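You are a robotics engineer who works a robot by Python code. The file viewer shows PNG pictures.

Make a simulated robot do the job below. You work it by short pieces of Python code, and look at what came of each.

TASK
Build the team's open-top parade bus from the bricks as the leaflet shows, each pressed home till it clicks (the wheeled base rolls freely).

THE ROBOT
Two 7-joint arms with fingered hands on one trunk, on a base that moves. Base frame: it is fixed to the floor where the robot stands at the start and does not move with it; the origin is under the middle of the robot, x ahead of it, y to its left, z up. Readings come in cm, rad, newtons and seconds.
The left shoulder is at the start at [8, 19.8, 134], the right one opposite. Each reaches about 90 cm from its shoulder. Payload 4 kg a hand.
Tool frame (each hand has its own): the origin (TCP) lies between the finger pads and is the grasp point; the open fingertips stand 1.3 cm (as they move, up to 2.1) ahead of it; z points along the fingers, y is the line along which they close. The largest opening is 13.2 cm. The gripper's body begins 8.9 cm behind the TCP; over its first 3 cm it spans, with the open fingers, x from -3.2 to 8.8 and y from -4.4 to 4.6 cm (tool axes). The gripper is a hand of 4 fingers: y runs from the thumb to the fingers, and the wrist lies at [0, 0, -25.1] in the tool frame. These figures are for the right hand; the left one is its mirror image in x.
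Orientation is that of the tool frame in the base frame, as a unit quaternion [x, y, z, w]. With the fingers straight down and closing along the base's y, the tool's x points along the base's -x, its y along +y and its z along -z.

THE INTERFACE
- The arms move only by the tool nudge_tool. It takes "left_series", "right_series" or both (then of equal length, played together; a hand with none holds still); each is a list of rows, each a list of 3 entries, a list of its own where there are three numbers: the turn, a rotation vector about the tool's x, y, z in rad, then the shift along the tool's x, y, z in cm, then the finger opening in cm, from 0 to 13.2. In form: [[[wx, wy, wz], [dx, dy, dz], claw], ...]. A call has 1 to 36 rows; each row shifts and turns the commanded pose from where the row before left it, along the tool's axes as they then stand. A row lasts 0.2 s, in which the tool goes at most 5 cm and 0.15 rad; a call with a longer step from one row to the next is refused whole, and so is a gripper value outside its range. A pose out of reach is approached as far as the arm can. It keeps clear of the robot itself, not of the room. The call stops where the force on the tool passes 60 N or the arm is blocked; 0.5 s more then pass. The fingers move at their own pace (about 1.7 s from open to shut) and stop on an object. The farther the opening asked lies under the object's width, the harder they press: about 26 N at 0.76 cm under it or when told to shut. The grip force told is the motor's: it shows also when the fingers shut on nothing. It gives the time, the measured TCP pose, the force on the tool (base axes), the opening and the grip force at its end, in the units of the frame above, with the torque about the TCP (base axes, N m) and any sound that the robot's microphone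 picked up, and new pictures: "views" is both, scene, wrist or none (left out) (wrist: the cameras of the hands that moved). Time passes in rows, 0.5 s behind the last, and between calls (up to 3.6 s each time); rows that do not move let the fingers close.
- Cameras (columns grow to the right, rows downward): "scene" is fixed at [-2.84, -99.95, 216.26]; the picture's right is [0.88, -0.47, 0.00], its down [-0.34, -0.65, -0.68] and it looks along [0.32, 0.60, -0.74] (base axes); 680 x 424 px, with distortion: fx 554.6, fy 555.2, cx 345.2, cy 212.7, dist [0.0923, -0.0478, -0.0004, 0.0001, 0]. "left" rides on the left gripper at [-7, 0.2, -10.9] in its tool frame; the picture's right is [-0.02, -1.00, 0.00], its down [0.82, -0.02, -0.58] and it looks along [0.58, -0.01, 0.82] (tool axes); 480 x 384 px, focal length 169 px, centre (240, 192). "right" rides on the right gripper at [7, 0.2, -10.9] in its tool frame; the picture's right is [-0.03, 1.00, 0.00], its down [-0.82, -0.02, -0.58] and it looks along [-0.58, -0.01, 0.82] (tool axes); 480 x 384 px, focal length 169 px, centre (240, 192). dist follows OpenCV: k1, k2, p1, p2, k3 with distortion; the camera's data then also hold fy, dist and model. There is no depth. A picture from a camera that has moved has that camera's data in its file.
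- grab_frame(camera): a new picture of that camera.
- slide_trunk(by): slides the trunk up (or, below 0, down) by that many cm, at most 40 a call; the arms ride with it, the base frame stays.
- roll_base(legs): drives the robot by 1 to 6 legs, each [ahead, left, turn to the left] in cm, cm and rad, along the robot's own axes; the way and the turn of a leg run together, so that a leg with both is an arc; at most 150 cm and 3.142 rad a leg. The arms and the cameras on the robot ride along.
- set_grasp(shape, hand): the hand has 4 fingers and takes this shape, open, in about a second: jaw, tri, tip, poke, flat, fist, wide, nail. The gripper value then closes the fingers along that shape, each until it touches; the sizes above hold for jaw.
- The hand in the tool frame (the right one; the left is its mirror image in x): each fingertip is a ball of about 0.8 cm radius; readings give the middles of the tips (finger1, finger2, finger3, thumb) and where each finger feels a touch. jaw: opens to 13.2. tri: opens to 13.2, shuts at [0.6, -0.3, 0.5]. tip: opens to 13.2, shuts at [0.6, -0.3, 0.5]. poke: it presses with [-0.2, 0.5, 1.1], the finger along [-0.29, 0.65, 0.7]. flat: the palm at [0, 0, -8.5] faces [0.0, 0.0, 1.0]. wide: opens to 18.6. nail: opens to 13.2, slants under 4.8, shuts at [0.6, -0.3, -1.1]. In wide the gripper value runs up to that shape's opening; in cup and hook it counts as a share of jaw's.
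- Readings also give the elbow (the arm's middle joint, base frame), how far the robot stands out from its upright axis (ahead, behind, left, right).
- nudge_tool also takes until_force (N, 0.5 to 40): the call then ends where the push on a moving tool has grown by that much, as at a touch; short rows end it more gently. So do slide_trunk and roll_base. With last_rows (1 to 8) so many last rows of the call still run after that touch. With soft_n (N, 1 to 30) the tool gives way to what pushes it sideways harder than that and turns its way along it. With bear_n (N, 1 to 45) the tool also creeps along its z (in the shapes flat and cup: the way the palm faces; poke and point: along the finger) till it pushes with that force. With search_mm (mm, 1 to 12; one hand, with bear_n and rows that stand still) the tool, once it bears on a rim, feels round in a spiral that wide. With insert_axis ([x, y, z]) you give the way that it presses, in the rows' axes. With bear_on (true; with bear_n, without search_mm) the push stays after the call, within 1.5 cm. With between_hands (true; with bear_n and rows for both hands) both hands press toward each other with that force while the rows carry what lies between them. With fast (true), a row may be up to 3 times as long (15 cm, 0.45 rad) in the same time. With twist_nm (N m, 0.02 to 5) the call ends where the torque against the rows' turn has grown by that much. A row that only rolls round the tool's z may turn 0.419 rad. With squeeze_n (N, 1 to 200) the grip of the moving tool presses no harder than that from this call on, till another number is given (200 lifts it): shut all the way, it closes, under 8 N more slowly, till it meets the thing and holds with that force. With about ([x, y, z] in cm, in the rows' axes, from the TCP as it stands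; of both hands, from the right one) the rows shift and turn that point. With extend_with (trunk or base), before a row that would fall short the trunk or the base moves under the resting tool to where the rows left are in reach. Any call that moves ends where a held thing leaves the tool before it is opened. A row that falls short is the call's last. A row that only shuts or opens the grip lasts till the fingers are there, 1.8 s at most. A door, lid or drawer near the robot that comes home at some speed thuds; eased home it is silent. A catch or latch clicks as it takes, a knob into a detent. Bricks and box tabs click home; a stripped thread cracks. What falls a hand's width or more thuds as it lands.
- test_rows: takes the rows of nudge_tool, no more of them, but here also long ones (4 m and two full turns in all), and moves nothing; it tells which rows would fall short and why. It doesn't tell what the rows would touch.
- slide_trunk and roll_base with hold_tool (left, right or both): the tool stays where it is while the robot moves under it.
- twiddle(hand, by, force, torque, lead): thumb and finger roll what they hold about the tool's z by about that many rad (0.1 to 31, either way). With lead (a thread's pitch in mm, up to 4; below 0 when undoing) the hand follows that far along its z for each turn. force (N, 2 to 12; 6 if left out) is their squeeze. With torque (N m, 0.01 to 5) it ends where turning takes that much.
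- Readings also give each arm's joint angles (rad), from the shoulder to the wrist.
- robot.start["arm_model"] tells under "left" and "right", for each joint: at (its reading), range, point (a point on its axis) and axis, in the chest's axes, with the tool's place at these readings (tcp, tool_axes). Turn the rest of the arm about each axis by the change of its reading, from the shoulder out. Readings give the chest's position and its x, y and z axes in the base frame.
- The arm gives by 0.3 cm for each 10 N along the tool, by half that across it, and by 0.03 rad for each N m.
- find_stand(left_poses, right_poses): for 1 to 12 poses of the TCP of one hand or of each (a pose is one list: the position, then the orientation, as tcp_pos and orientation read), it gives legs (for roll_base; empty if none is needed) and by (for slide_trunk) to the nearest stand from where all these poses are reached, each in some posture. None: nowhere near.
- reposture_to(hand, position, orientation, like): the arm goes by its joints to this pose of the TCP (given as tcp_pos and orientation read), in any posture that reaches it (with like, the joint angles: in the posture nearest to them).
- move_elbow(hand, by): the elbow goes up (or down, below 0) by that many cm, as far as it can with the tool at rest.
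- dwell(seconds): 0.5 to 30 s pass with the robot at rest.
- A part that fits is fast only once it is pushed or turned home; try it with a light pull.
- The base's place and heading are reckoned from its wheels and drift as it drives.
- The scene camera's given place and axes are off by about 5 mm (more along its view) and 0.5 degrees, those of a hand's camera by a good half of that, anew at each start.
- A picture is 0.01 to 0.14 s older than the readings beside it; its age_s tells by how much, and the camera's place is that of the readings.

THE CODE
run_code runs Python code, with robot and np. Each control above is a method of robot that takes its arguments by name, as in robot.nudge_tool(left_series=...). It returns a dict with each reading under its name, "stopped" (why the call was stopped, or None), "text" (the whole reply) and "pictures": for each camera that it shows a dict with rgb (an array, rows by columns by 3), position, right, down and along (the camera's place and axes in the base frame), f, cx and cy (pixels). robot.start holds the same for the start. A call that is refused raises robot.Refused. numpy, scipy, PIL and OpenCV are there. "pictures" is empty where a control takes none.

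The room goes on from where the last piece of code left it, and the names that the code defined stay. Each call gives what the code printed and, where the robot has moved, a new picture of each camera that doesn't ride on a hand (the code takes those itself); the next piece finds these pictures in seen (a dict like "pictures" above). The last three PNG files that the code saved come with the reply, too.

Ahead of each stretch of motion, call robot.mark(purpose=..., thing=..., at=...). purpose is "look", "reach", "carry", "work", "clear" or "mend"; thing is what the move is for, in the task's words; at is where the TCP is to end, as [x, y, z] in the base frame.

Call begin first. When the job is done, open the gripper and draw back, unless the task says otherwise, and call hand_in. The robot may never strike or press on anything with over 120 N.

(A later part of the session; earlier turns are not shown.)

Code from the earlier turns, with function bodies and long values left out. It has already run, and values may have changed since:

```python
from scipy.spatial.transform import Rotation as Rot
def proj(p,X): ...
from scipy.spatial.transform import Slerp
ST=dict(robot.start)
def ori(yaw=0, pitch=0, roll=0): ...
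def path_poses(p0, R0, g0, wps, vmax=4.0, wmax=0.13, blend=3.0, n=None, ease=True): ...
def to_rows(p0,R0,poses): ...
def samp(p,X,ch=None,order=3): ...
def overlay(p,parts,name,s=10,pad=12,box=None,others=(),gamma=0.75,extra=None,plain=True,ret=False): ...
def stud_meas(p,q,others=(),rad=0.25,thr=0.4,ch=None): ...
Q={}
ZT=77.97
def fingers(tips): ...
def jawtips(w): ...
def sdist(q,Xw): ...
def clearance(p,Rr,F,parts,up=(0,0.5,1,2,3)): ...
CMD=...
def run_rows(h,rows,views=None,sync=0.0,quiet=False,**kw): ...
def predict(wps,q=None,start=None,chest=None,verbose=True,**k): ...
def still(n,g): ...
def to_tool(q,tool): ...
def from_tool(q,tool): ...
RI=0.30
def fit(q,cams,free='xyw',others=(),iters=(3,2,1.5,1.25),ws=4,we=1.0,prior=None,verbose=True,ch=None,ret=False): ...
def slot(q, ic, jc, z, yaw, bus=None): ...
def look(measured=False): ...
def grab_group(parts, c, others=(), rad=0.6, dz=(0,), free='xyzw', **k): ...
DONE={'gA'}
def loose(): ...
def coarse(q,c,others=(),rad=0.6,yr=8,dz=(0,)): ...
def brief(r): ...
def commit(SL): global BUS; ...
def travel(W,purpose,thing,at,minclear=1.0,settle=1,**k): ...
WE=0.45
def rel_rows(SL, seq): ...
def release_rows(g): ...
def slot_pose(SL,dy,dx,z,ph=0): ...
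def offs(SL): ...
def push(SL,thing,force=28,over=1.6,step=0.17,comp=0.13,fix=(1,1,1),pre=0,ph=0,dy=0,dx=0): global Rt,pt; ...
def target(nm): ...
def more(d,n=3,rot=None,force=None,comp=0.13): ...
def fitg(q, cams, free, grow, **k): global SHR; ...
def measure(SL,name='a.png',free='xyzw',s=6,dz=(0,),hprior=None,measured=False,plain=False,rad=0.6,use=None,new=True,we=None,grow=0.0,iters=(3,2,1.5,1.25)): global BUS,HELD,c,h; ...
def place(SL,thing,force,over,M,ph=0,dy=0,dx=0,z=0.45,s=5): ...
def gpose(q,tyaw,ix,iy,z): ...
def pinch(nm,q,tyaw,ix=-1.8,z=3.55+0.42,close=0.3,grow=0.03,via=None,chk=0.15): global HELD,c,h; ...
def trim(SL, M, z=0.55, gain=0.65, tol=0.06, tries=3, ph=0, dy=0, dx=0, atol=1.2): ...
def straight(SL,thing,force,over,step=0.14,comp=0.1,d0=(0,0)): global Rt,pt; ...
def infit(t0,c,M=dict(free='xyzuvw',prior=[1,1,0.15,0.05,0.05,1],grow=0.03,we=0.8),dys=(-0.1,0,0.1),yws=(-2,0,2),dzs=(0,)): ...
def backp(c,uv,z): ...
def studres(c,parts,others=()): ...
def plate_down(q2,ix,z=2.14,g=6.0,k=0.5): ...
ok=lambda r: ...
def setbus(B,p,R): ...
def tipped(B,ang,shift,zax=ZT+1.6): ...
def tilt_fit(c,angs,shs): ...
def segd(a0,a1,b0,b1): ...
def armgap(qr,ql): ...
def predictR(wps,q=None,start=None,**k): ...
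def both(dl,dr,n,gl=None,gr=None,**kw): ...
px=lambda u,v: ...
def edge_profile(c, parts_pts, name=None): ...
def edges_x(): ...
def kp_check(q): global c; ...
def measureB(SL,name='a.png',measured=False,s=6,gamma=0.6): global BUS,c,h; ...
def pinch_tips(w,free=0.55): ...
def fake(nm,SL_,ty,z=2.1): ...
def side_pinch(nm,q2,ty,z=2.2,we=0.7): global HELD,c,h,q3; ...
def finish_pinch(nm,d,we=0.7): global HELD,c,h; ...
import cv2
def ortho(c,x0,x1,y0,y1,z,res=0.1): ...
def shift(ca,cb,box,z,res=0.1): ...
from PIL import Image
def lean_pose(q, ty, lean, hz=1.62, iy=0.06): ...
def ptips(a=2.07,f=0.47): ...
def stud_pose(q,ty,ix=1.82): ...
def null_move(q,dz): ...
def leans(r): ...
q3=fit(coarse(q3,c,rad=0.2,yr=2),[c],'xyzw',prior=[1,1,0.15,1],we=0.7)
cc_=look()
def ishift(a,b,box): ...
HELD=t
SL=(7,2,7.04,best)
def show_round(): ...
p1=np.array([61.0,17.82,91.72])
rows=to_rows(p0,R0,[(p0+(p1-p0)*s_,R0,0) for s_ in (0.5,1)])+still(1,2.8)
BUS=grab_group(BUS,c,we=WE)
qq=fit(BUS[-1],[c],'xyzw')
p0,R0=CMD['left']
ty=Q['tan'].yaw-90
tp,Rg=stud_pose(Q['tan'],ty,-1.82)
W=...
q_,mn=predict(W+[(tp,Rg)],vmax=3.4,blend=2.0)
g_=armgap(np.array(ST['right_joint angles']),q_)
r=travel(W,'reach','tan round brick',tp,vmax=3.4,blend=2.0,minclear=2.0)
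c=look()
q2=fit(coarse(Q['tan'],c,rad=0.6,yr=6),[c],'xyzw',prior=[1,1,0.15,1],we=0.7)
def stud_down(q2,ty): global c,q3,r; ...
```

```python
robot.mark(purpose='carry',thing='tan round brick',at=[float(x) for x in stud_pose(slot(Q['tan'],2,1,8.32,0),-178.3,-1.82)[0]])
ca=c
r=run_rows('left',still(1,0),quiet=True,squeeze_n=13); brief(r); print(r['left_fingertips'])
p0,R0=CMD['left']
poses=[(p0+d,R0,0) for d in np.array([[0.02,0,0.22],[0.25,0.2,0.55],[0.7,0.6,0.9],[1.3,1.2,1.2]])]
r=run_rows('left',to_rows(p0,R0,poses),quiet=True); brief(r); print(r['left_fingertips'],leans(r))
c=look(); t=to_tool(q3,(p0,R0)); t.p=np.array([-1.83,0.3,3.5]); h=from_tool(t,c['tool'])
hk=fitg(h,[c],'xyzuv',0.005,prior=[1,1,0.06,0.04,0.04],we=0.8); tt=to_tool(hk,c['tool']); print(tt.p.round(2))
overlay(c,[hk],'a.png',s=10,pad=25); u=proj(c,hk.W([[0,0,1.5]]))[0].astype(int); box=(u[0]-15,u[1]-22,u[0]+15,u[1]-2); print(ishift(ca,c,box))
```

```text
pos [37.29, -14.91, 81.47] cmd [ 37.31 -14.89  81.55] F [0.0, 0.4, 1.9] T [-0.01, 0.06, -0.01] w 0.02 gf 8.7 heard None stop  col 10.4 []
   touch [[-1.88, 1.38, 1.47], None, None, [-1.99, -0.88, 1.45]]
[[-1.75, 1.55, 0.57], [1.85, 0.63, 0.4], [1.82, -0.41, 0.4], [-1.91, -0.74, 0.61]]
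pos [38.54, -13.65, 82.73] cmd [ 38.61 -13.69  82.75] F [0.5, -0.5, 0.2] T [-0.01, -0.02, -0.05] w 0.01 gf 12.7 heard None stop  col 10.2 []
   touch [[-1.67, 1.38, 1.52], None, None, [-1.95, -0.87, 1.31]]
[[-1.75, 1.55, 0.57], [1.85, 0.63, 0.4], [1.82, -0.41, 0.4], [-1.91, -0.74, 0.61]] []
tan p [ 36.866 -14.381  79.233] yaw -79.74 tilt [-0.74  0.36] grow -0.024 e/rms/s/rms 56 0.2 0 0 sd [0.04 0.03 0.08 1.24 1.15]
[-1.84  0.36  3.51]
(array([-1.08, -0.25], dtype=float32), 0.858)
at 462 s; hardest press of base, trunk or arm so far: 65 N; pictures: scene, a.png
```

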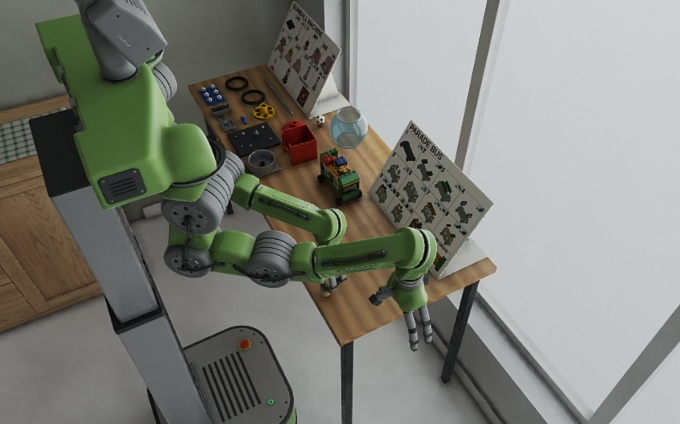

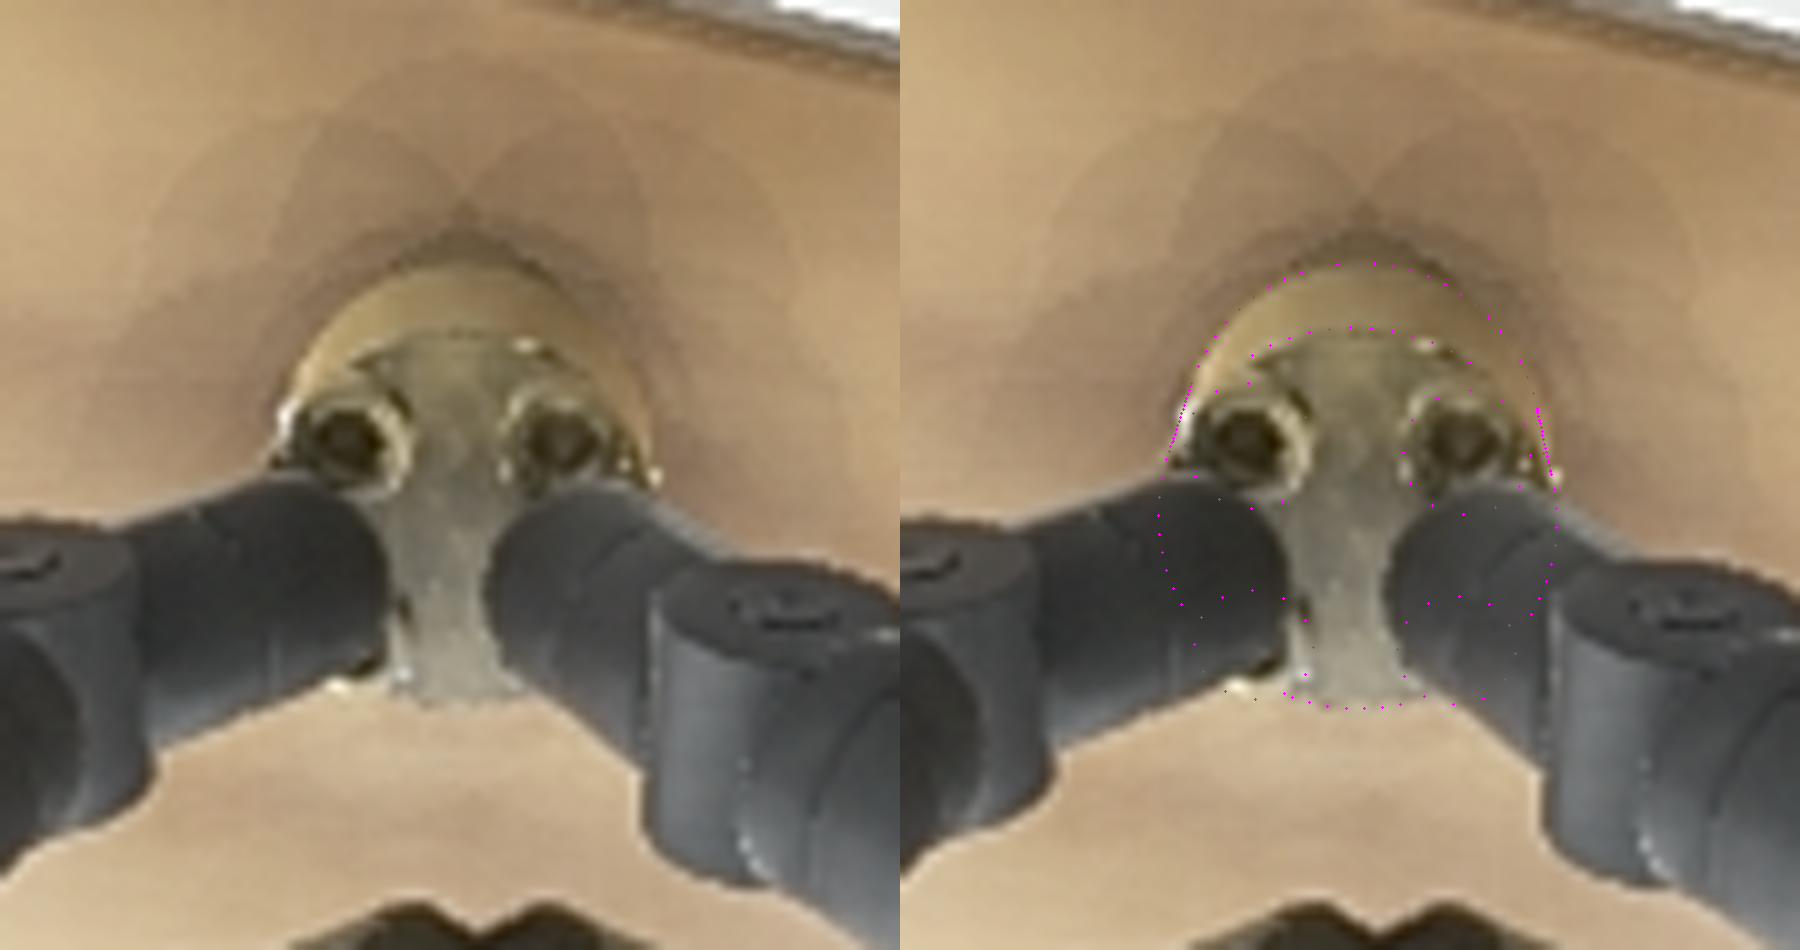

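```python
print(hk.studs())
def two_studs(c,hq):
    c2=dict(c); c2['sph']=(c['sph'][0][:1]*0+[0,0,-50],c['sph'][1][:1]*0)
    X,U,w=stud_meas(c2,hq,[]); out=[]
    for x,u,w_ in zip(X,U,w):
        Xw=hq.W(x[None])[0]; Rt_=c['tool'][1]; J=np.array([(proj(c,(Xw+Rt_.apply(d))[None])[0]-proj(c,Xw[None])[0])/0.05 for d in ([0.05,0,0],[0,0.05,0])]).T
        e=np.linalg.solve(J,u-proj(c,Xw[None])[0]); l=Rt_.inv().apply(Xw-c['tool'][0]); print('stud at tool',l.round(2),'res',e.round(3),'w %.2f'%w_); out.append(np.r_[l[:2]+e,w_])
    return np.array(out)
t.p=np.array([-1.84,0.36,3.51]); o=two_studs(c,from_tool(t,c['tool'])); print(o.round(3))
print('orange for comparison'); to2=HELD.copy(); to2.p=np.array([-1.825,-0.2,3.5]); print(two_studs(cc_,from_tool(to2,cc_['tool'])).round(3))
```

```text
[[-0.8  -0.8   2.37]
 [-0.8   0.8   2.37]
 [ 0.8  -0.8   2.37]
 [ 0.8   0.8   2.37]]
stud at tool [-2.64 -0.44  1.14] res [-0.118  0.092] w 0.73
stud at tool [-1.04 -0.44  1.14] res [-0.058  0.159] w 0.28
stud at tool [-2.64  1.16  1.14] res [-0.031  0.075] w 0.76
stud at tool [-1.04  1.16  1.14] res [ 0.033 -0.026] w 0.47
[[-2.754 -0.353  0.725]
 [-1.093 -0.277  0.277]
 [-2.676  1.231  0.763]
 [-1.012  1.138  0.471]]
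orange for comparison
stud at tool [-1.02  0.6   1.13] res [ 0.075 -0.043] w 0.55
stud at tool [-2.62  0.6   1.13] res [-0.028 -0.103] w 0.83
stud at tool [-2.63 -1.    1.13] res [-0.058 -0.042] w 0.74
[[-0.947  0.554  0.553]
 [-2.65   0.5    0.828]
 [-2.686 -1.039  0.74 ]]
at 462 s; hardest press of base, trunk or arm so far: 65 N; pictures: none, as the robot has not moved
```

```python
def arc_studs(c,t,show=None,amax=105,verbose=True):
    # rims of the two camera-side stud holes, on the arcs that face the camera (tool -x)
    p,Rr=c['tool']; out=[]; hq=from_tool(t,c['tool']); S_=Rr.inv().apply(hq.W(hq.studs())-p); S_=S_[np.argsort(S_[:,0])[:2]]; S_=S_[np.argsort(S_[:,1])]
    an=np.radians(np.linspace(180-amax,180+amax,36)); D=np.c_[np.cos(an),np.sin(an),0*an]
    for s_ in S_:
        d=np.arange(-0.2,0.201,0.01); G=np.stack(np.meshgrid(d,d,[0],indexing='ij'),-1).reshape(-1,3)
        f_=lambda r_: np.sqrt(np.clip(samp(c,(Rr.apply((s_+G[:,None]+r_*D).reshape(-1,3))+p).reshape(len(G),-1,3),None),1,None))
        sc=np.tanh((f_(RI+0.07)-f_(RI-0.07))/3.0).mean(1); k=sc>sc.max()-0.01; e=G[k].mean(0); out.append(s_+e)
        if verbose: print('  stud',(s_+e).round(3),'score %.2f'%sc.max())
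    out=np.array(out); v=out[1]-out[0]; print('  mid',out.mean(0).round(3),'spacing %.3f'%np.linalg.norm(v),'turn %.1f'%np.degrees(np.arctan2(-v[0],v[1])))
    if show:
        xs=np.arange(-3.6,-0.4,0.005); ys=np.arange(2.0,-2.0,-0.005)+t.p[1]; X,Y=np.meshgrid(xs,ys,indexing='ij'); U=proj(c,Rr.apply(np.c_[X.ravel(),Y.ravel(),np.full(X.size,S_[0,2])])+p).reshape(*X.shape,2).astype(np.float32)
        im=cv2.remap(np.ascontiguousarray(c['rgb']),U[...,0],U[...,1],cv2.INTER_CUBIC)
        for o_ in out: cv2.circle(im,(int((ys[0]-o_[1])/0.005),int((o_[0]-xs[0])/0.005)),int(RI/0.005),(255,0,255),1); cv2.circle(im,(int((ys[0]-o_[1])/0.005),int((o_[0]-xs[0])/0.005)),int(0.48/0.005),(0,255,255),1)
        return out,im
    return out
o1,i1=arc_studs(c,t,True); o2,i2=arc_studs(cc_,to2,True); Image.fromarray(np.hstack([i1,i2])).save('a.png')
```

```text
stud [-2.712 -0.363  1.14 ] score 0.70
  stud [-2.681  1.242  1.14 ] score 0.80
  mid [-2.696  0.439  1.14 ] spacing 1.606 turn -1.1
  stud [-2.597 -1.05   1.13 ] score 0.95
  stud [-2.625  0.516  1.13 ] score 0.82
  mid [-2.611 -0.267  1.13 ] spacing 1.567 turn 1.0
at 462 s; hardest press of base, trunk or arm so far: 65 N; pictures: a.png
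```

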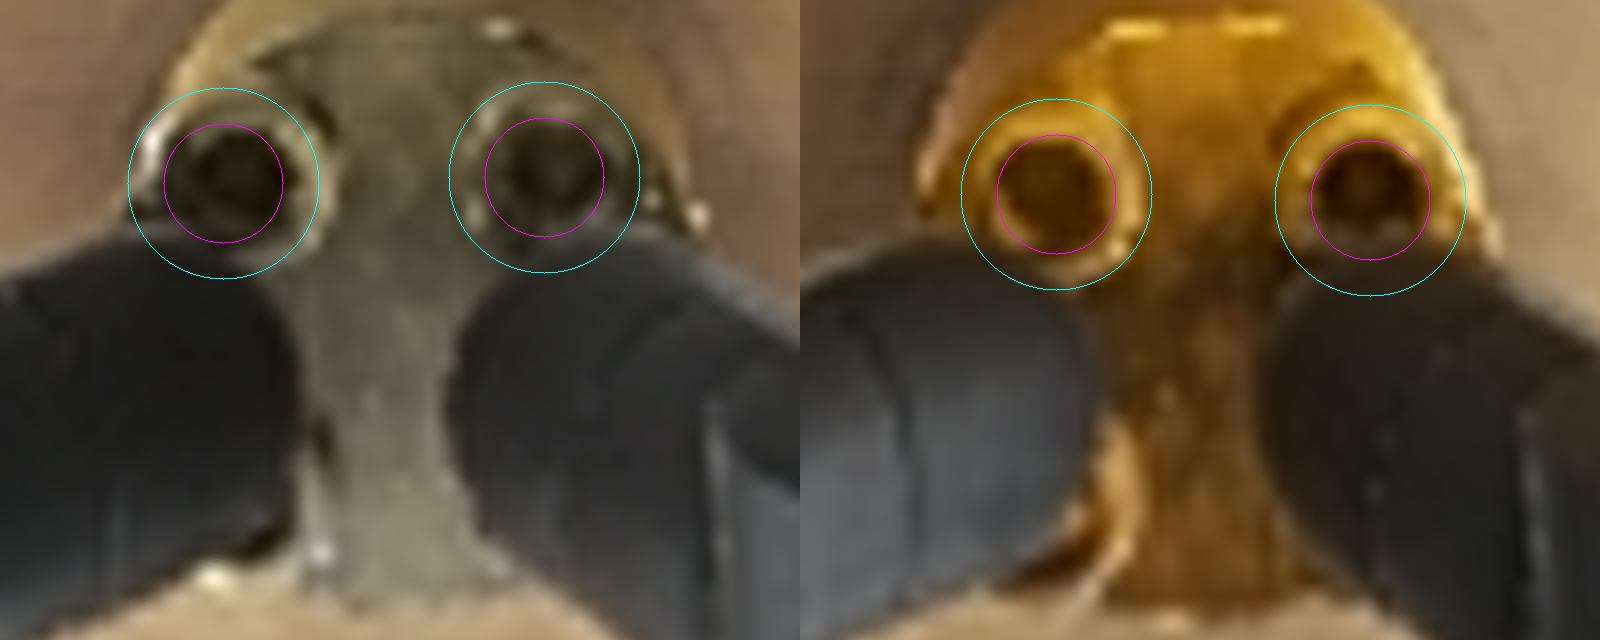

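```python
t.p=np.array([-1.855,0.38,3.51]); M_=np.round(t.R.as_matrix()); t.R=Rot.from_euler('z',-1.0,degrees=True)*Rot.from_matrix(M_)
HELD=t; DONE.add('tan'); c_lift=c
best=min((0,90,180,-90),key=lambda y_:(slot_pose((2,1,8.32,y_),0,0,0)[1]*ori(-178).inv()).magnitude()); SL=(2,1,8.32,best)
pt,Rt=slot_pose(SL,0,0,0); print(SL,pt,(Rt*ori(-178).inv()).as_rotvec(degrees=True))
print('closed',clearance(pt,Rt,fingers(ST['left_fingertips']),BUS,up=(-0.15,0,0.5,1,2)))
p0,R0=CMD['left']
W=[(p0+[2,3,3.2],R0),(np.array([52,14,96.5]),Rt),(pt+[0,0,5.0],Rt),(pt+[0,0,1.3],Rt)]
mn_=9
for pp,Rr,_ in path_poses(p0,R0,5,W,vmax=2.8,blend=2.0)[:-3]:
    hh=from_tool(HELD,(pp,Rr)); K=hh.W([[1.6*np.cos(a),1.6*np.sin(a),0] for a in np.linspace(0,6.28,24)]); mn_=min(mn_,min(sdist(b,K).min() for b in BUS+loose()))
print('least gap',mn_); assert mn_>1.8
r=travel(W,'carry','tan round brick',pt,vmax=2.8,blend=2.0,settle=0,minclear=2); print(leans(r),r['left_fingertips'])
measureB(SL,name=None); show_round(); arc_studs(c,HELD)
```

```text
(2, 1, 8.32, 180) [61.18153587 28.20026108 93.10811568] [ 0.          0.         -1.12953769]
closed {'red': 1.53, 'l4': 1.72, 'blue': 2.18, 'p4': 3.44}
least gap 4.36233858223074
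q [ 0.16  0.38  0.9   0.34  0.65 -1.98 -1.07] min column clearance 5.7 err 0.000 max dq 0.10
pos [61.09, 28.42, 94.36] cmd [61.15 28.27 94.39] F [-0.2, -0.3, -0.7] T [0.01, 0.0, -0.03] w 0.01 gf 13.1 heard None stop  col 17.2 []
   touch [[-1.74, 1.42, 1.56], None, None, [-1.89, -0.78, 1.35]]
[] [[-1.75, 1.55, 0.57], [1.85, 0.63, 0.4], [1.82, -0.41, 0.4], [-1.91, -0.74, 0.61]]
BUS p [61.096 22.799 80.351] yaw 91.95 tilt [0. 0.] e/rms/s/rms 630 0.31 15 0.1 sd [0.01 0.01 0.02 0.06]
off slot (base axes)  [-0.033  0.321  1.255] rot [ 0.1   0.07 -0.03]
tan p [59.298 27.925 90.877] yaw -88.08 tilt [-0.04  1.01] grow -0.005 e/rms/s/rms 56 0.25 0 0 sd [0.03 0.02 0.06 1.35 0.91]
   in hand [-1.86  0.32  3.52]
  stud [-2.664 -0.396  1.14 ] score 0.76
  stud [-2.758  1.266  1.14 ] score 0.75
  mid [-2.711  0.435  1.14 ] spacing 1.664 turn 3.2
at 467 s; hardest press of base, trunk or arm so far: 65 N; pictures: scene, a.png
```

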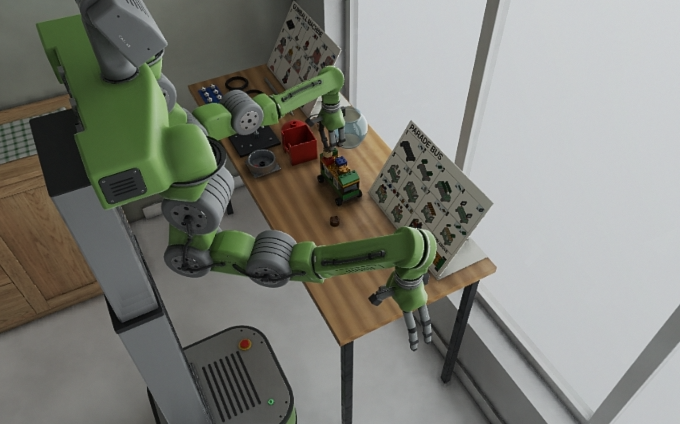

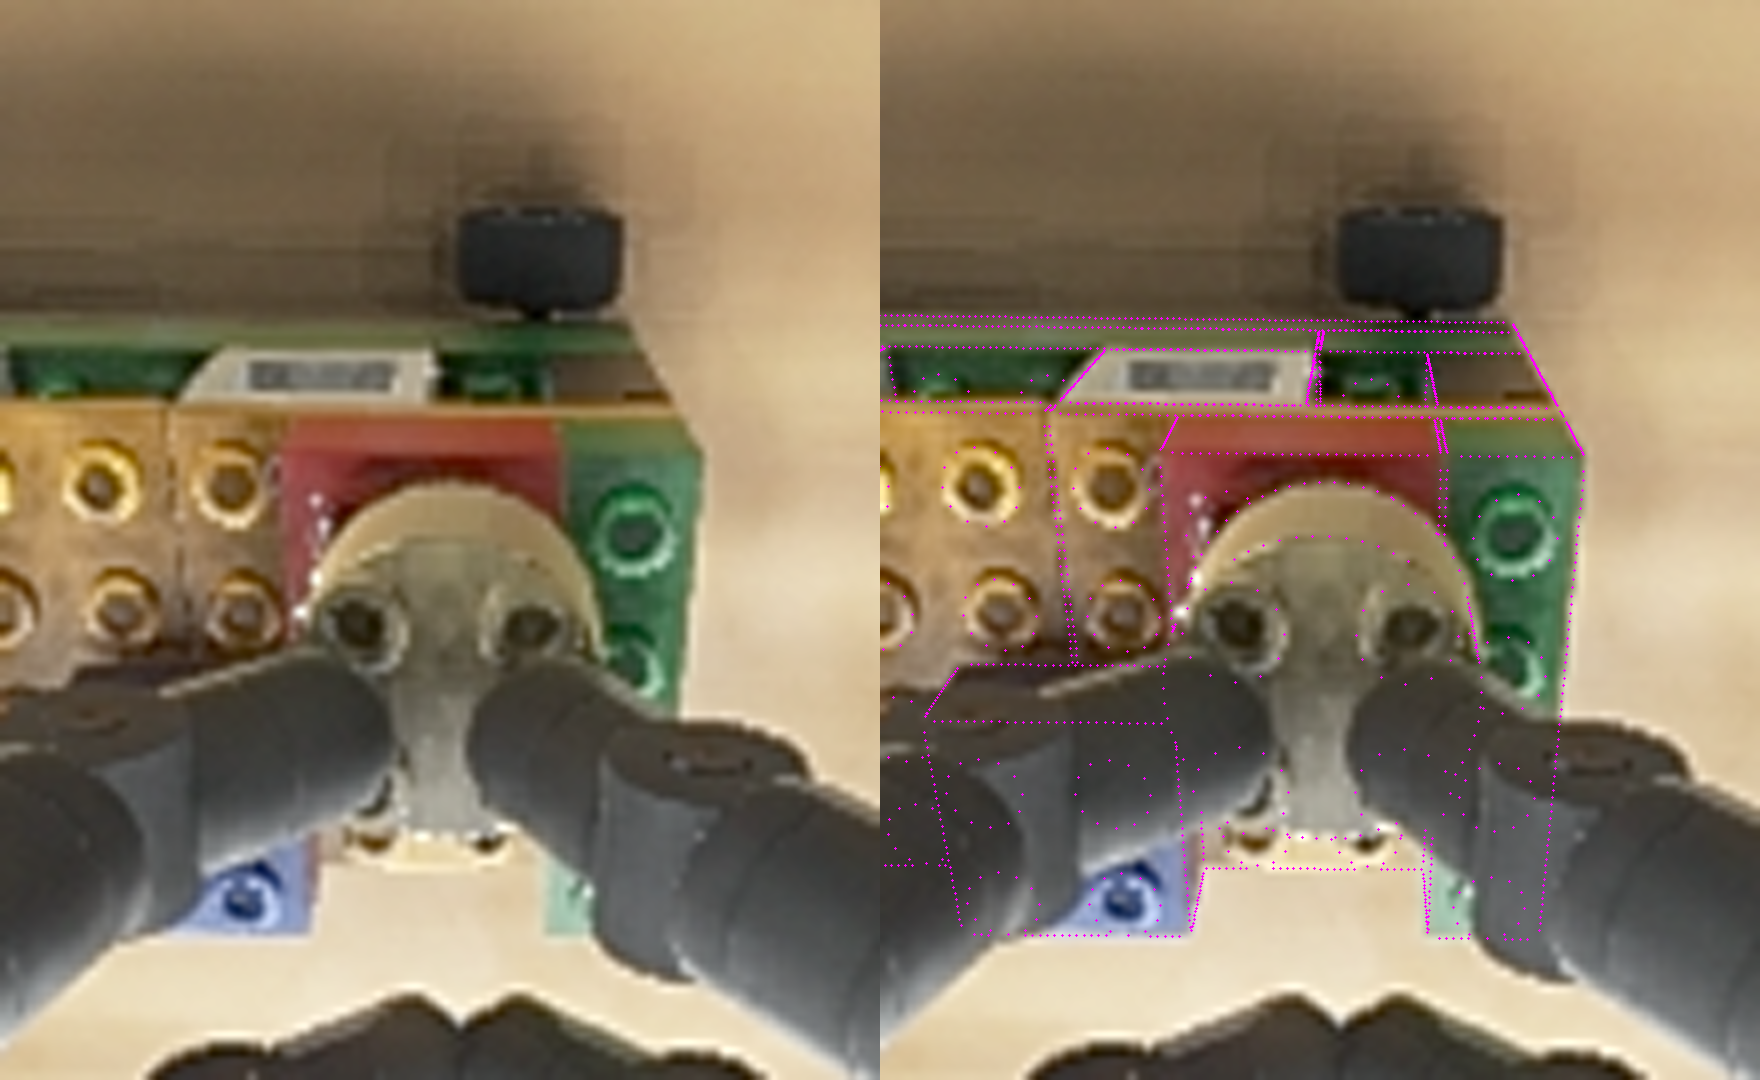

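```python
HELD.p=np.array([-1.855,0.345,3.51]); HELD.R=Rot.from_euler('z',-0.5,degrees=True)*Rot.from_matrix(M_)
rows=rel_rows(SL,[(0.16,-0.01,1.05,0),(0.0,-0.01,0.82,0),(-0.01,-0.01,0.62,0)])
r=run_rows('left',rows,quiet=True,until_force=3); brief(r)
measureB(SL,name=None); show_round(); arc_studs(c,HELD)
```

```text
pos [61.28, 27.94, 93.84] cmd [61.17 27.92 93.76] F [0.2, -0.4, 0.3] T [-0.02, 0.0, 0.0] w 0.01 gf 13.1 heard None stop  col 17.0 []
   touch [[-1.82, 1.41, 1.55], None, None, [-1.92, -0.73, 1.43]]
BUS p [60.961 22.953 80.289] yaw 92.05 tilt [0. 0.] e/rms/s/rms 642 0.37 15 0.16 sd [0.01 0.01 0.02 0.08]
off slot (base axes)  [ 0.134 -0.161  0.682] rot [-0.   -0.   -0.11]
tan p [59.322 27.556 90.243] yaw -88.06 tilt [ 0.15 -0.98] grow -0.005 e/rms/s/rms 58 0.32 0 0 sd [0.03 0.02 0.06 1.21 0.85]
   in hand [-1.86  0.32  3.52]
  stud [-2.66  -0.393  1.14 ] score 0.76
  stud [-2.749  1.263  1.14 ] score 0.73
  mid [-2.705  0.435  1.14 ] spacing 1.658 turn 3.1
at 468 s; hardest press of base, trunk or arm so far: 65 N; pictures: scene, a.png
```

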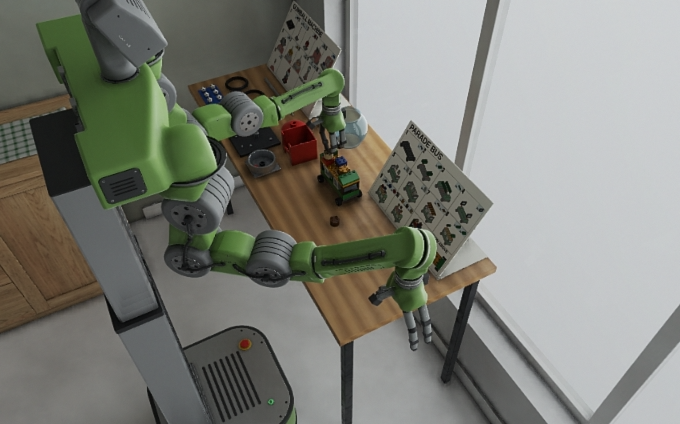

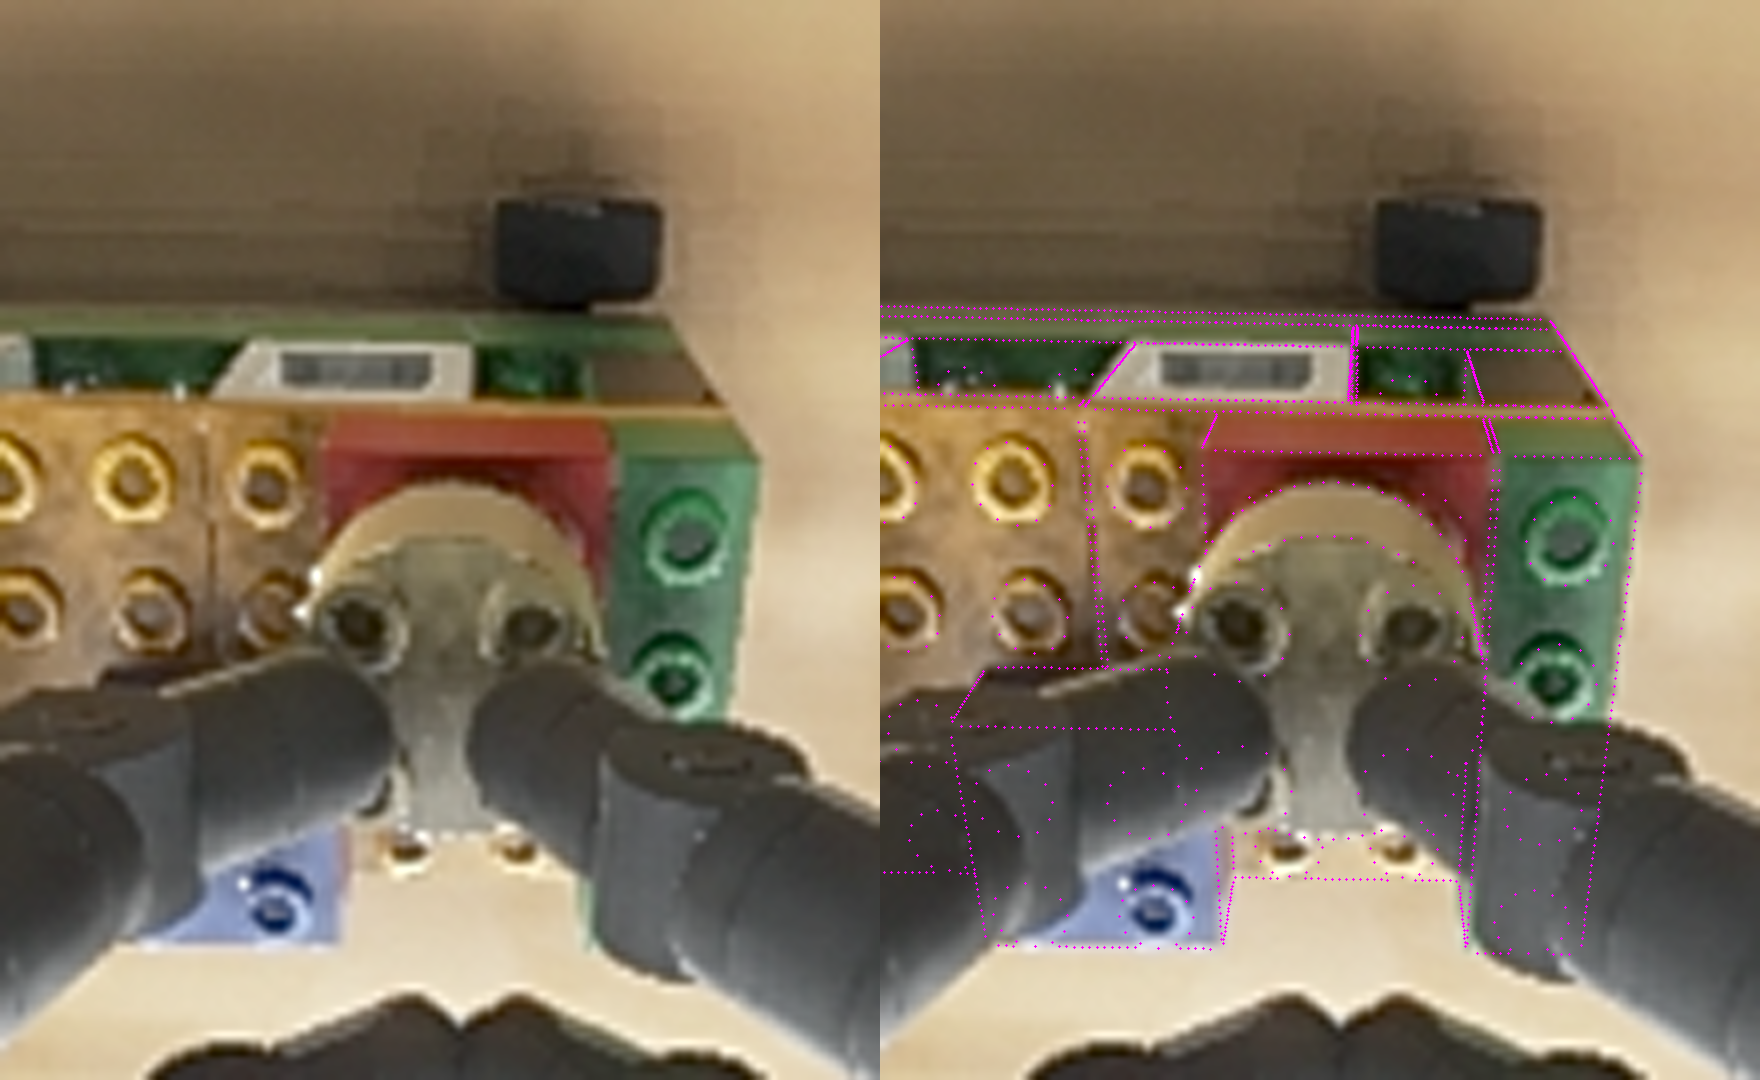

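```python
def nudge_xy(d):
    p0,R0=CMD['left']; d=np.array(d,float)
    r=run_rows('left',to_rows(p0,R0,[(p0+d*0.55,R0,0),(p0+d,R0,0)]),quiet=True); brief(r)
nudge_xy([-0.11,0.12,-0.1]); measureB(SL,name=None); show_round()
```

```text
pos [61.04, 28.16, 93.62] cmd [61.06 28.04 93.66] F [0.1, 0.7, -1.1] T [-0.01, -0.03, 0.0] w 0.01 gf 12.9 heard None stop  col 16.9 []
   touch [[-1.77, 1.44, 1.46], None, None, [-1.91, -0.75, 1.42]]
BUS p [61.055 22.904 80.263] yaw 91.95 tilt [0. 0.] e/rms/s/rms 634 0.34 14 0.1 sd [0.01 0.01 0.02 0.08]
off slot (base axes)  [-0.078  0.005  0.607] rot [-0. -0. -0.]
tan p [59.22  27.676 90.148] yaw -88.05 tilt [ 0.02 -0.87] grow 0.002 e/rms/s/rms 65 0.3 0 0 sd [0.03 0.02 0.06 1.34 0.85]
   in hand [-1.85  0.32  3.51]
at 469 s; hardest press of base, trunk or arm so far: 65 N; pictures: scene, a.png
```

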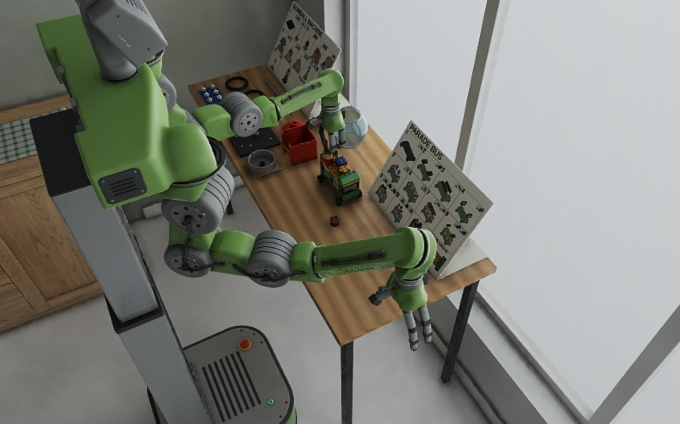

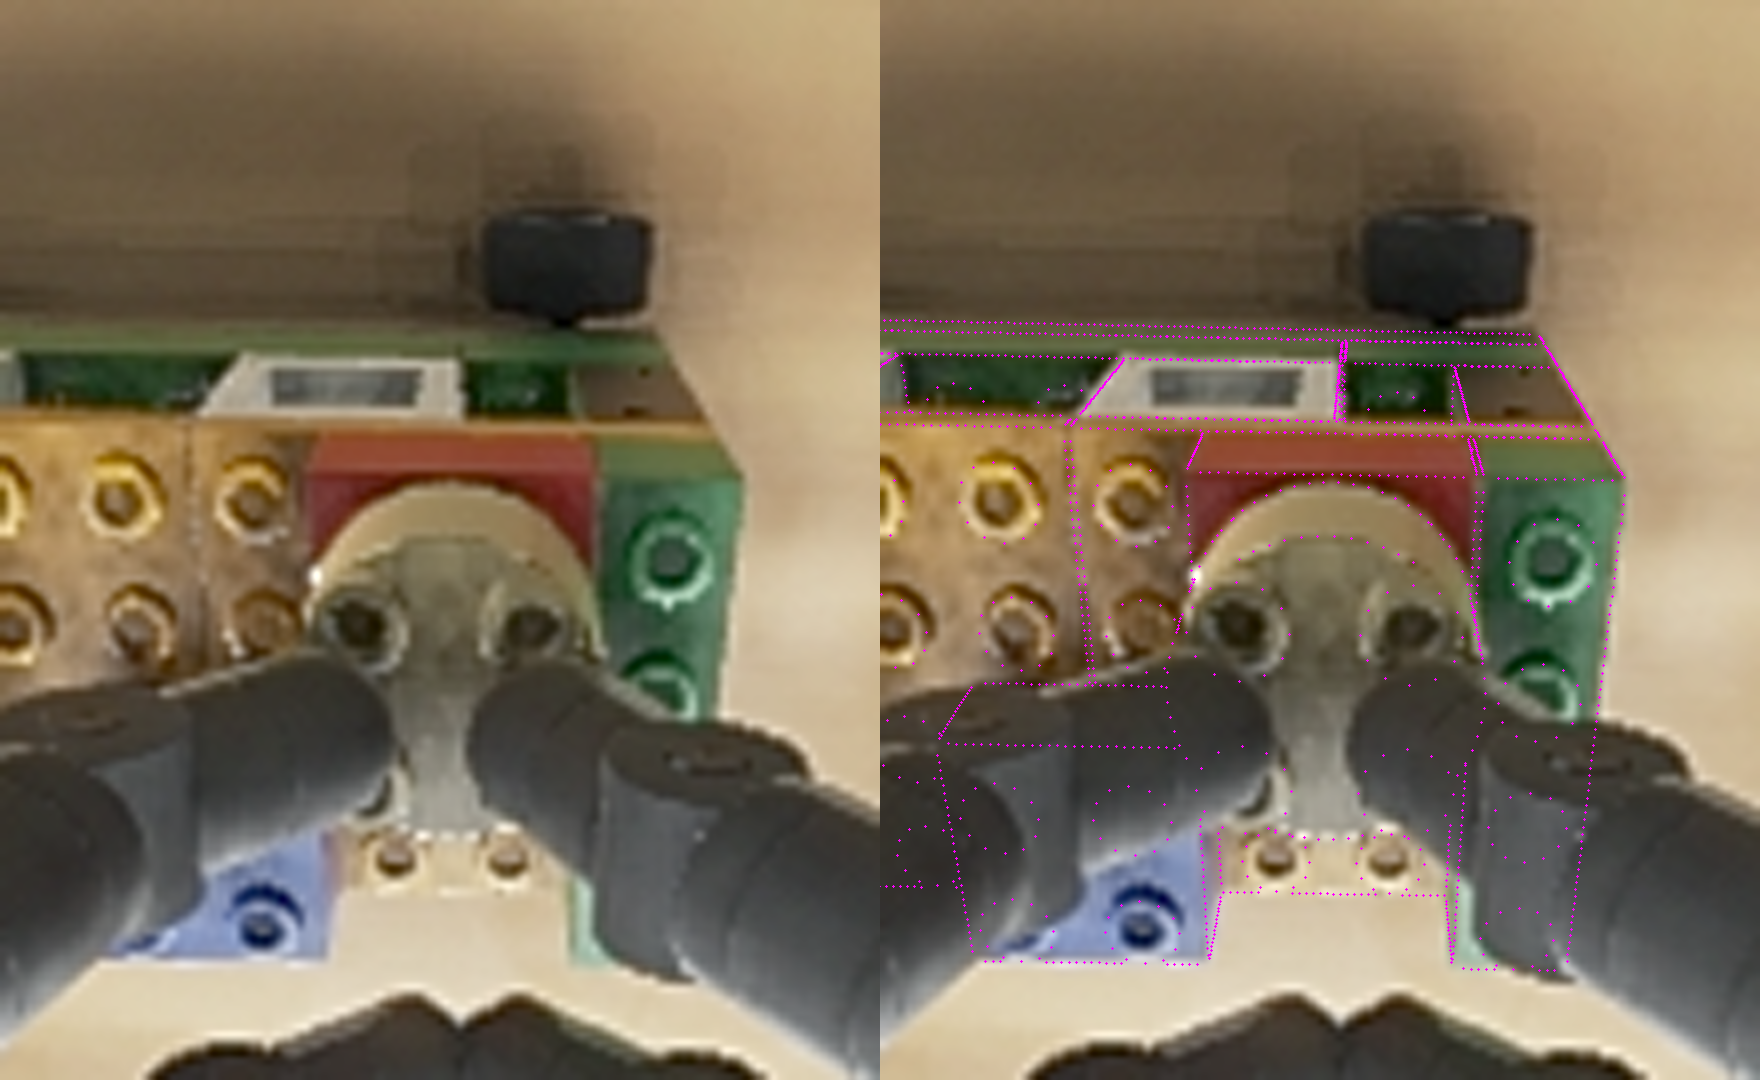

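```python
p0,R0=CMD['left']
r=run_rows('left',to_rows(p0,R0,[(p0+[0.05,-0.01,-0.08],R0,0)]),quiet=True)
measureB(SL,name=None); o,a=offs(SL)
if abs(o[0]+0.01)<0.055 and abs(o[1]+0.01)<0.055:
    r=straight(SL,'tan round brick',force=22,over=1.35,step=0.15,comp=0.24)
    HELD.p=HELD.p+[0,0,-0.15]
    measureB(SL,name=None,measured=True)
show_round()
```

```text
BUS p [61.074 22.866 80.266] yaw 92.07 tilt [0. 0.] e/rms/s/rms 646 0.34 14 0.14 sd [0.01 0.01 0.02 0.08]
off slot (base axes)  [-0.038  0.036  0.524] rot [-0.   -0.   -0.12]
seat z 93.06
pos [61.23, 28.09, 92.98] cmd [60.77 27.98 91.71] F [2.7, -0.1, 20.8] T [-0.11, 0.39, -0.02] w 0.04 gf 12.8 heard click stop  col 17.4 []
   touch [[-1.93, 1.38, 1.39], None, None, [-1.93, -0.81, 1.44]]
BUS p [61.176 22.946 80.251] yaw 91.96 tilt [0. 0.] e/rms/s/rms 600 0.32 15 0.12 sd [0.01 0.01 0.02 0.06]
off slot (base axes)  [-0.029  0.015  0.089] rot [ 0.06  0.   -0.05]
tan p [59.39  27.675 89.619] yaw -88.09 tilt [-0.28  0.57] grow 0.002 e/rms/s/rms 68 0.27 0 0 sd [0.03 0.02 0.06 1.16 0.95]
   in hand [-1.85  0.37  3.36]
at 472 s; hardest press of base, trunk or arm so far: 65 N; pictures: scene, a.png
```

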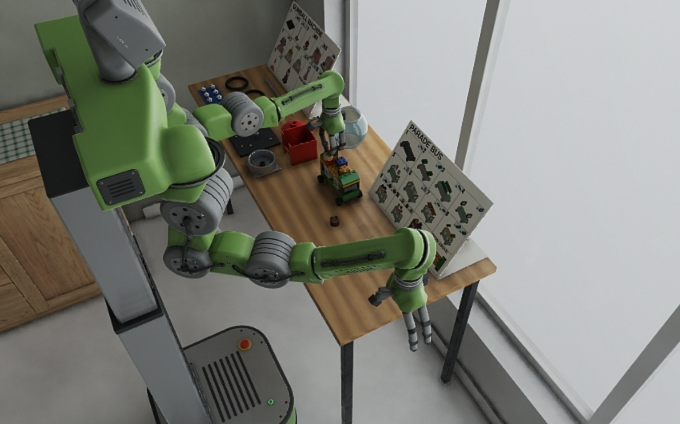

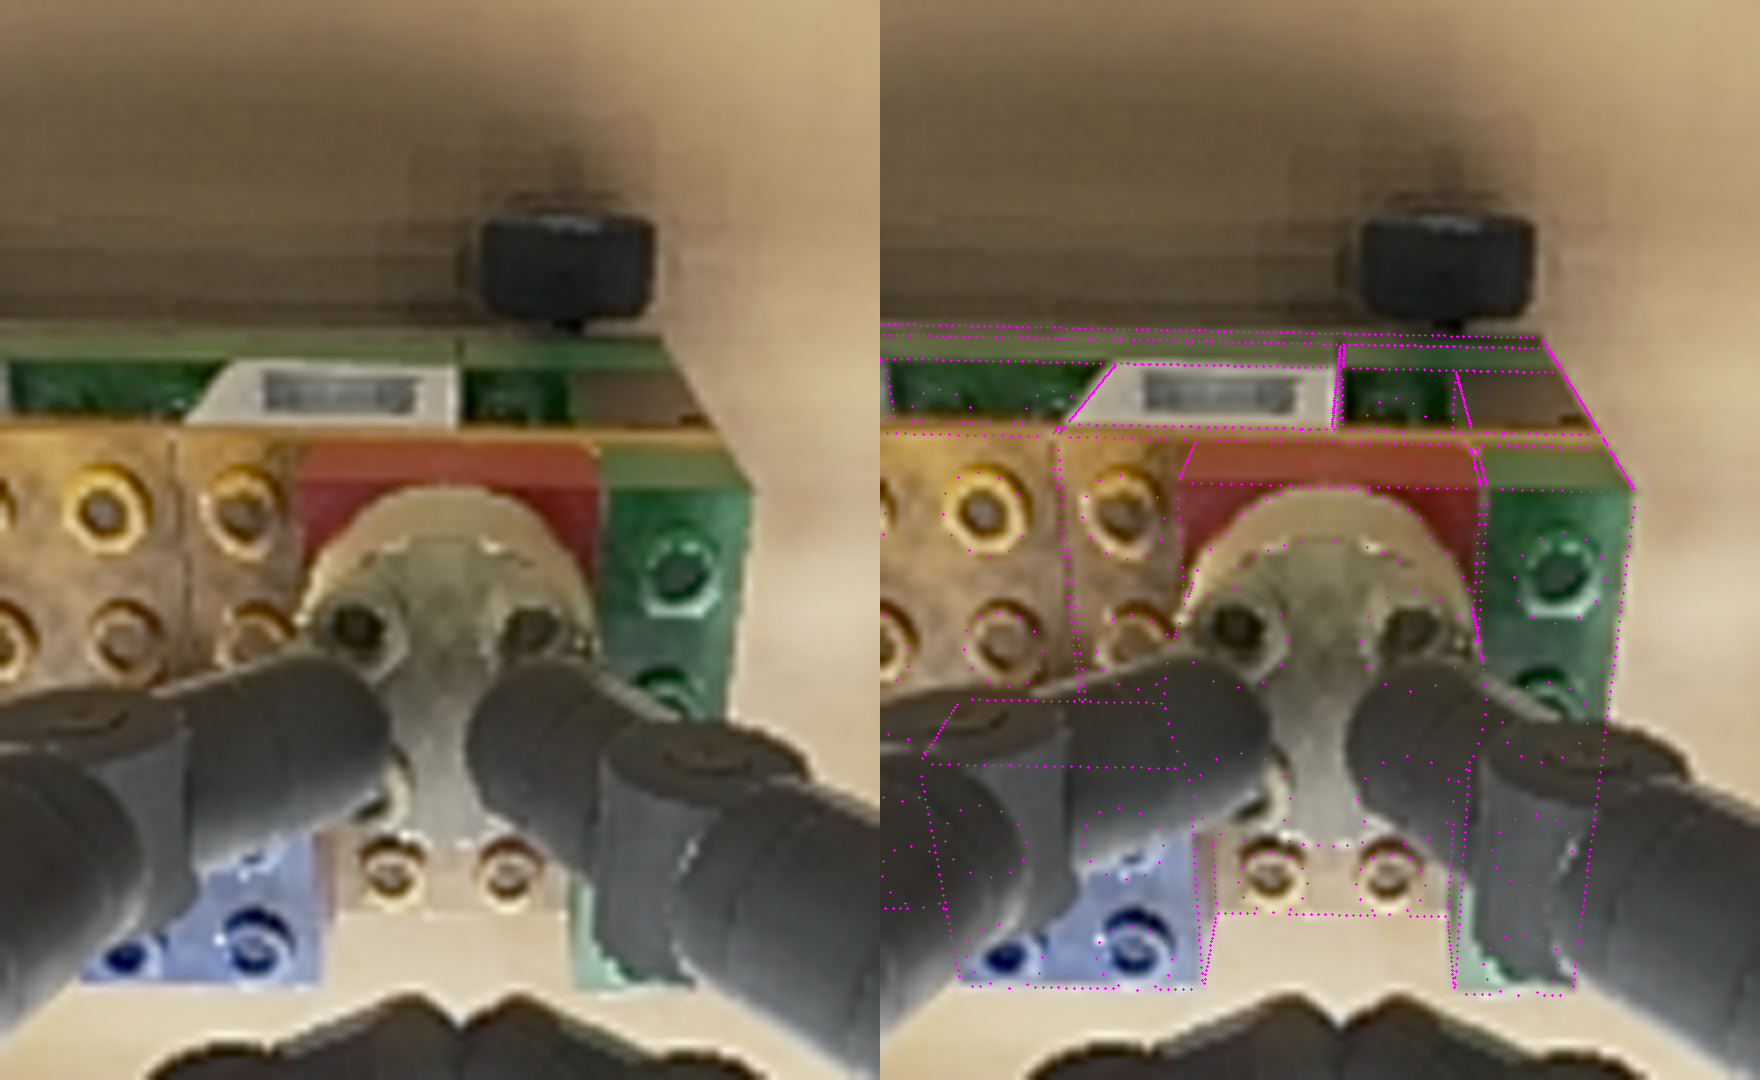

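```python
commit(SL)
robot.mark(purpose='clear',thing='tan round brick',at=[61.12,28.03,96.0])
p0,R0=CMD['left']; p1=np.array([61.12,28.03,92.97])
rows=to_rows(p0,R0,[(p0+(p1-p0)*s_,R0,0) for s_ in (0.5,1)])+still(1,2.8)
r=run_rows('left',rows,quiet=True,squeeze_n=200); brief(r)
c=look(True); BUS=grab_group(BUS,c,we=WE); studres(c,BUS[-1:]); overlay(c,BUS[-1:],'b.png',s=7,gamma=0.7,pad=35)
qq=fit(BUS[-1],[c],'xyzw'); print((qq.p-BUS[-1].p).round(2))
p0,R0=CMD['left']; ty=Q['brown'].yaw-270; print(Q['brown'].p,Q['brown'].yaw,ty)
tp,Rg=stud_pose(Q['brown'],ty,-1.82)
W=[(p0+[0,0,2.6],R0),(np.array([54,17,94]),Slerp([0,1],Rot.concatenate([R0,Rg]))(0.7)),(tp+[-0.2,0.6,7.5],Rg),(tp+[0,0,2.4],Rg)]
q_,mn=predict(W+[(tp,Rg)],vmax=3.0,blend=2.0)
def body_pts(): return np.array([[x_,y_,z_] for x_ in np.linspace(-8.8,3.2,7) for y_ in np.linspace(-4.6,4.6,7) for z_ in (-8.9,)])
for pp,Rr,_ in path_poses(p0,R0,5,W+[(tp,Rg)],vmax=3.0,blend=2.0): print(pp.round(1),clearance(pp,Rr,fingers(jawtips(2.8)),BUS+loose(),up=(0,)),'body',round(min(sdist(b,Rr.apply(body_pts())+pp).min() for b in BUS),1))
```

```text
pos [61.09, 28.04, 93.04] cmd [61.12 28.03 92.97] F [-0.2, 0.0, -0.6] T [0.01, -0.02, 0.01] w 2.73 gf 0.0 heard None stop  col 17.2 []
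BUS p [61.001 23.557 80.285] yaw 92.42 tilt [0. 0.] e/rms/s/rms 677 0.31 18 0.13 sd [0.01 0.01 0.01 0.05]
  tan i 1.5 j 0.5 dx,dy [0. 0.] w 0.99
  tan i 2.5 j 0.5 dx,dy [-0.013  0.017] w 1.00
  tan i 2.5 j 1.5 dx,dy [-0.013  0.017] w 0.99
tan p [59.231 28.284 89.494] yaw -88.24 tilt [0. 0.] grow 0.014 e/rms/s/rms 75 0.32 3 0.16 sd [0.04 0.01 0.1  0.75]
[ 0.03 -0.   -0.07]
[52.25447607  9.34320423 77.97      ] 74.70305347591108 -195.29694652408892
q [-0.23  0.12  0.84  0.43  0.51 -1.67 -1.1 ] min column clearance 8.6 err 0.000 max dq 0.11
[61.1 28.  94. ] {'tan': 0.88, 'l4': 2.6, 'blue': 2.6, 'red': 2.69} body 10.9
[60.7 27.3 95.3] {'tan': 2.03, 'red': 3.94, 'blue': 3.98, 'l4': 4.01} body 12.3
[59.2 25.1 95.2] {'tan': 1.89, 'oran': 3.38, 'red': 3.79, 'blue': 3.87} body 12.1
[57.7 22.7 94.8] {'tan': 2.46, 'oran': 2.87, 'blue': 3.75, 'slope': 3.92} body 11.8
[56.1 20.3 94.5] {'oran': 2.98, 'slope': 3.15, 'tan': 4.01, 'blue': 4.53} body 11.7
[54.6 17.9 94.1] {'slope': 3.41, 'oran': 3.45, 'p6': 4.83, 'kp': 4.92} body 12.2
[54.  15.5 93. ] {'slope': 2.49, 'oran': 3.8, 'p6': 4.07, 'kB': 4.72} body 11.4
[53.9 13.1 91.3] {'slope': 1.6, 'p6': 2.96, 'kB': 3.44, 'oran': 4.03} body 10.1
[53.9 10.7 89.7] {'slope': 2.02, 'p6': 2.93, 'kB': 3.34, 'oran': 5.32} body 9.1
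[53.9  9.4 87.5] {'slope': 2.12, 'p6': 2.55, 'kB': 2.8, 'gB': 5.27} body 7.4
[54.   9.  84.7] {'slope': 1.68, 'p6': 2.1, 'kB': 2.26, 'brown': 3.1} body 5.5
[54.   8.9 82.4] {'brown': 1.07, 'kB': 1.77, 'p6': 1.77, 'slope': 1.84} body 3.9
[54.   8.9 81.4] {'brown': 0.31, 'kB': 1.77, 'p6': 1.95, 'slope': 2.09} body 3.1
at 473 s; hardest press of base, trunk or arm so far: 65 N; pictures: scene, b.png
```

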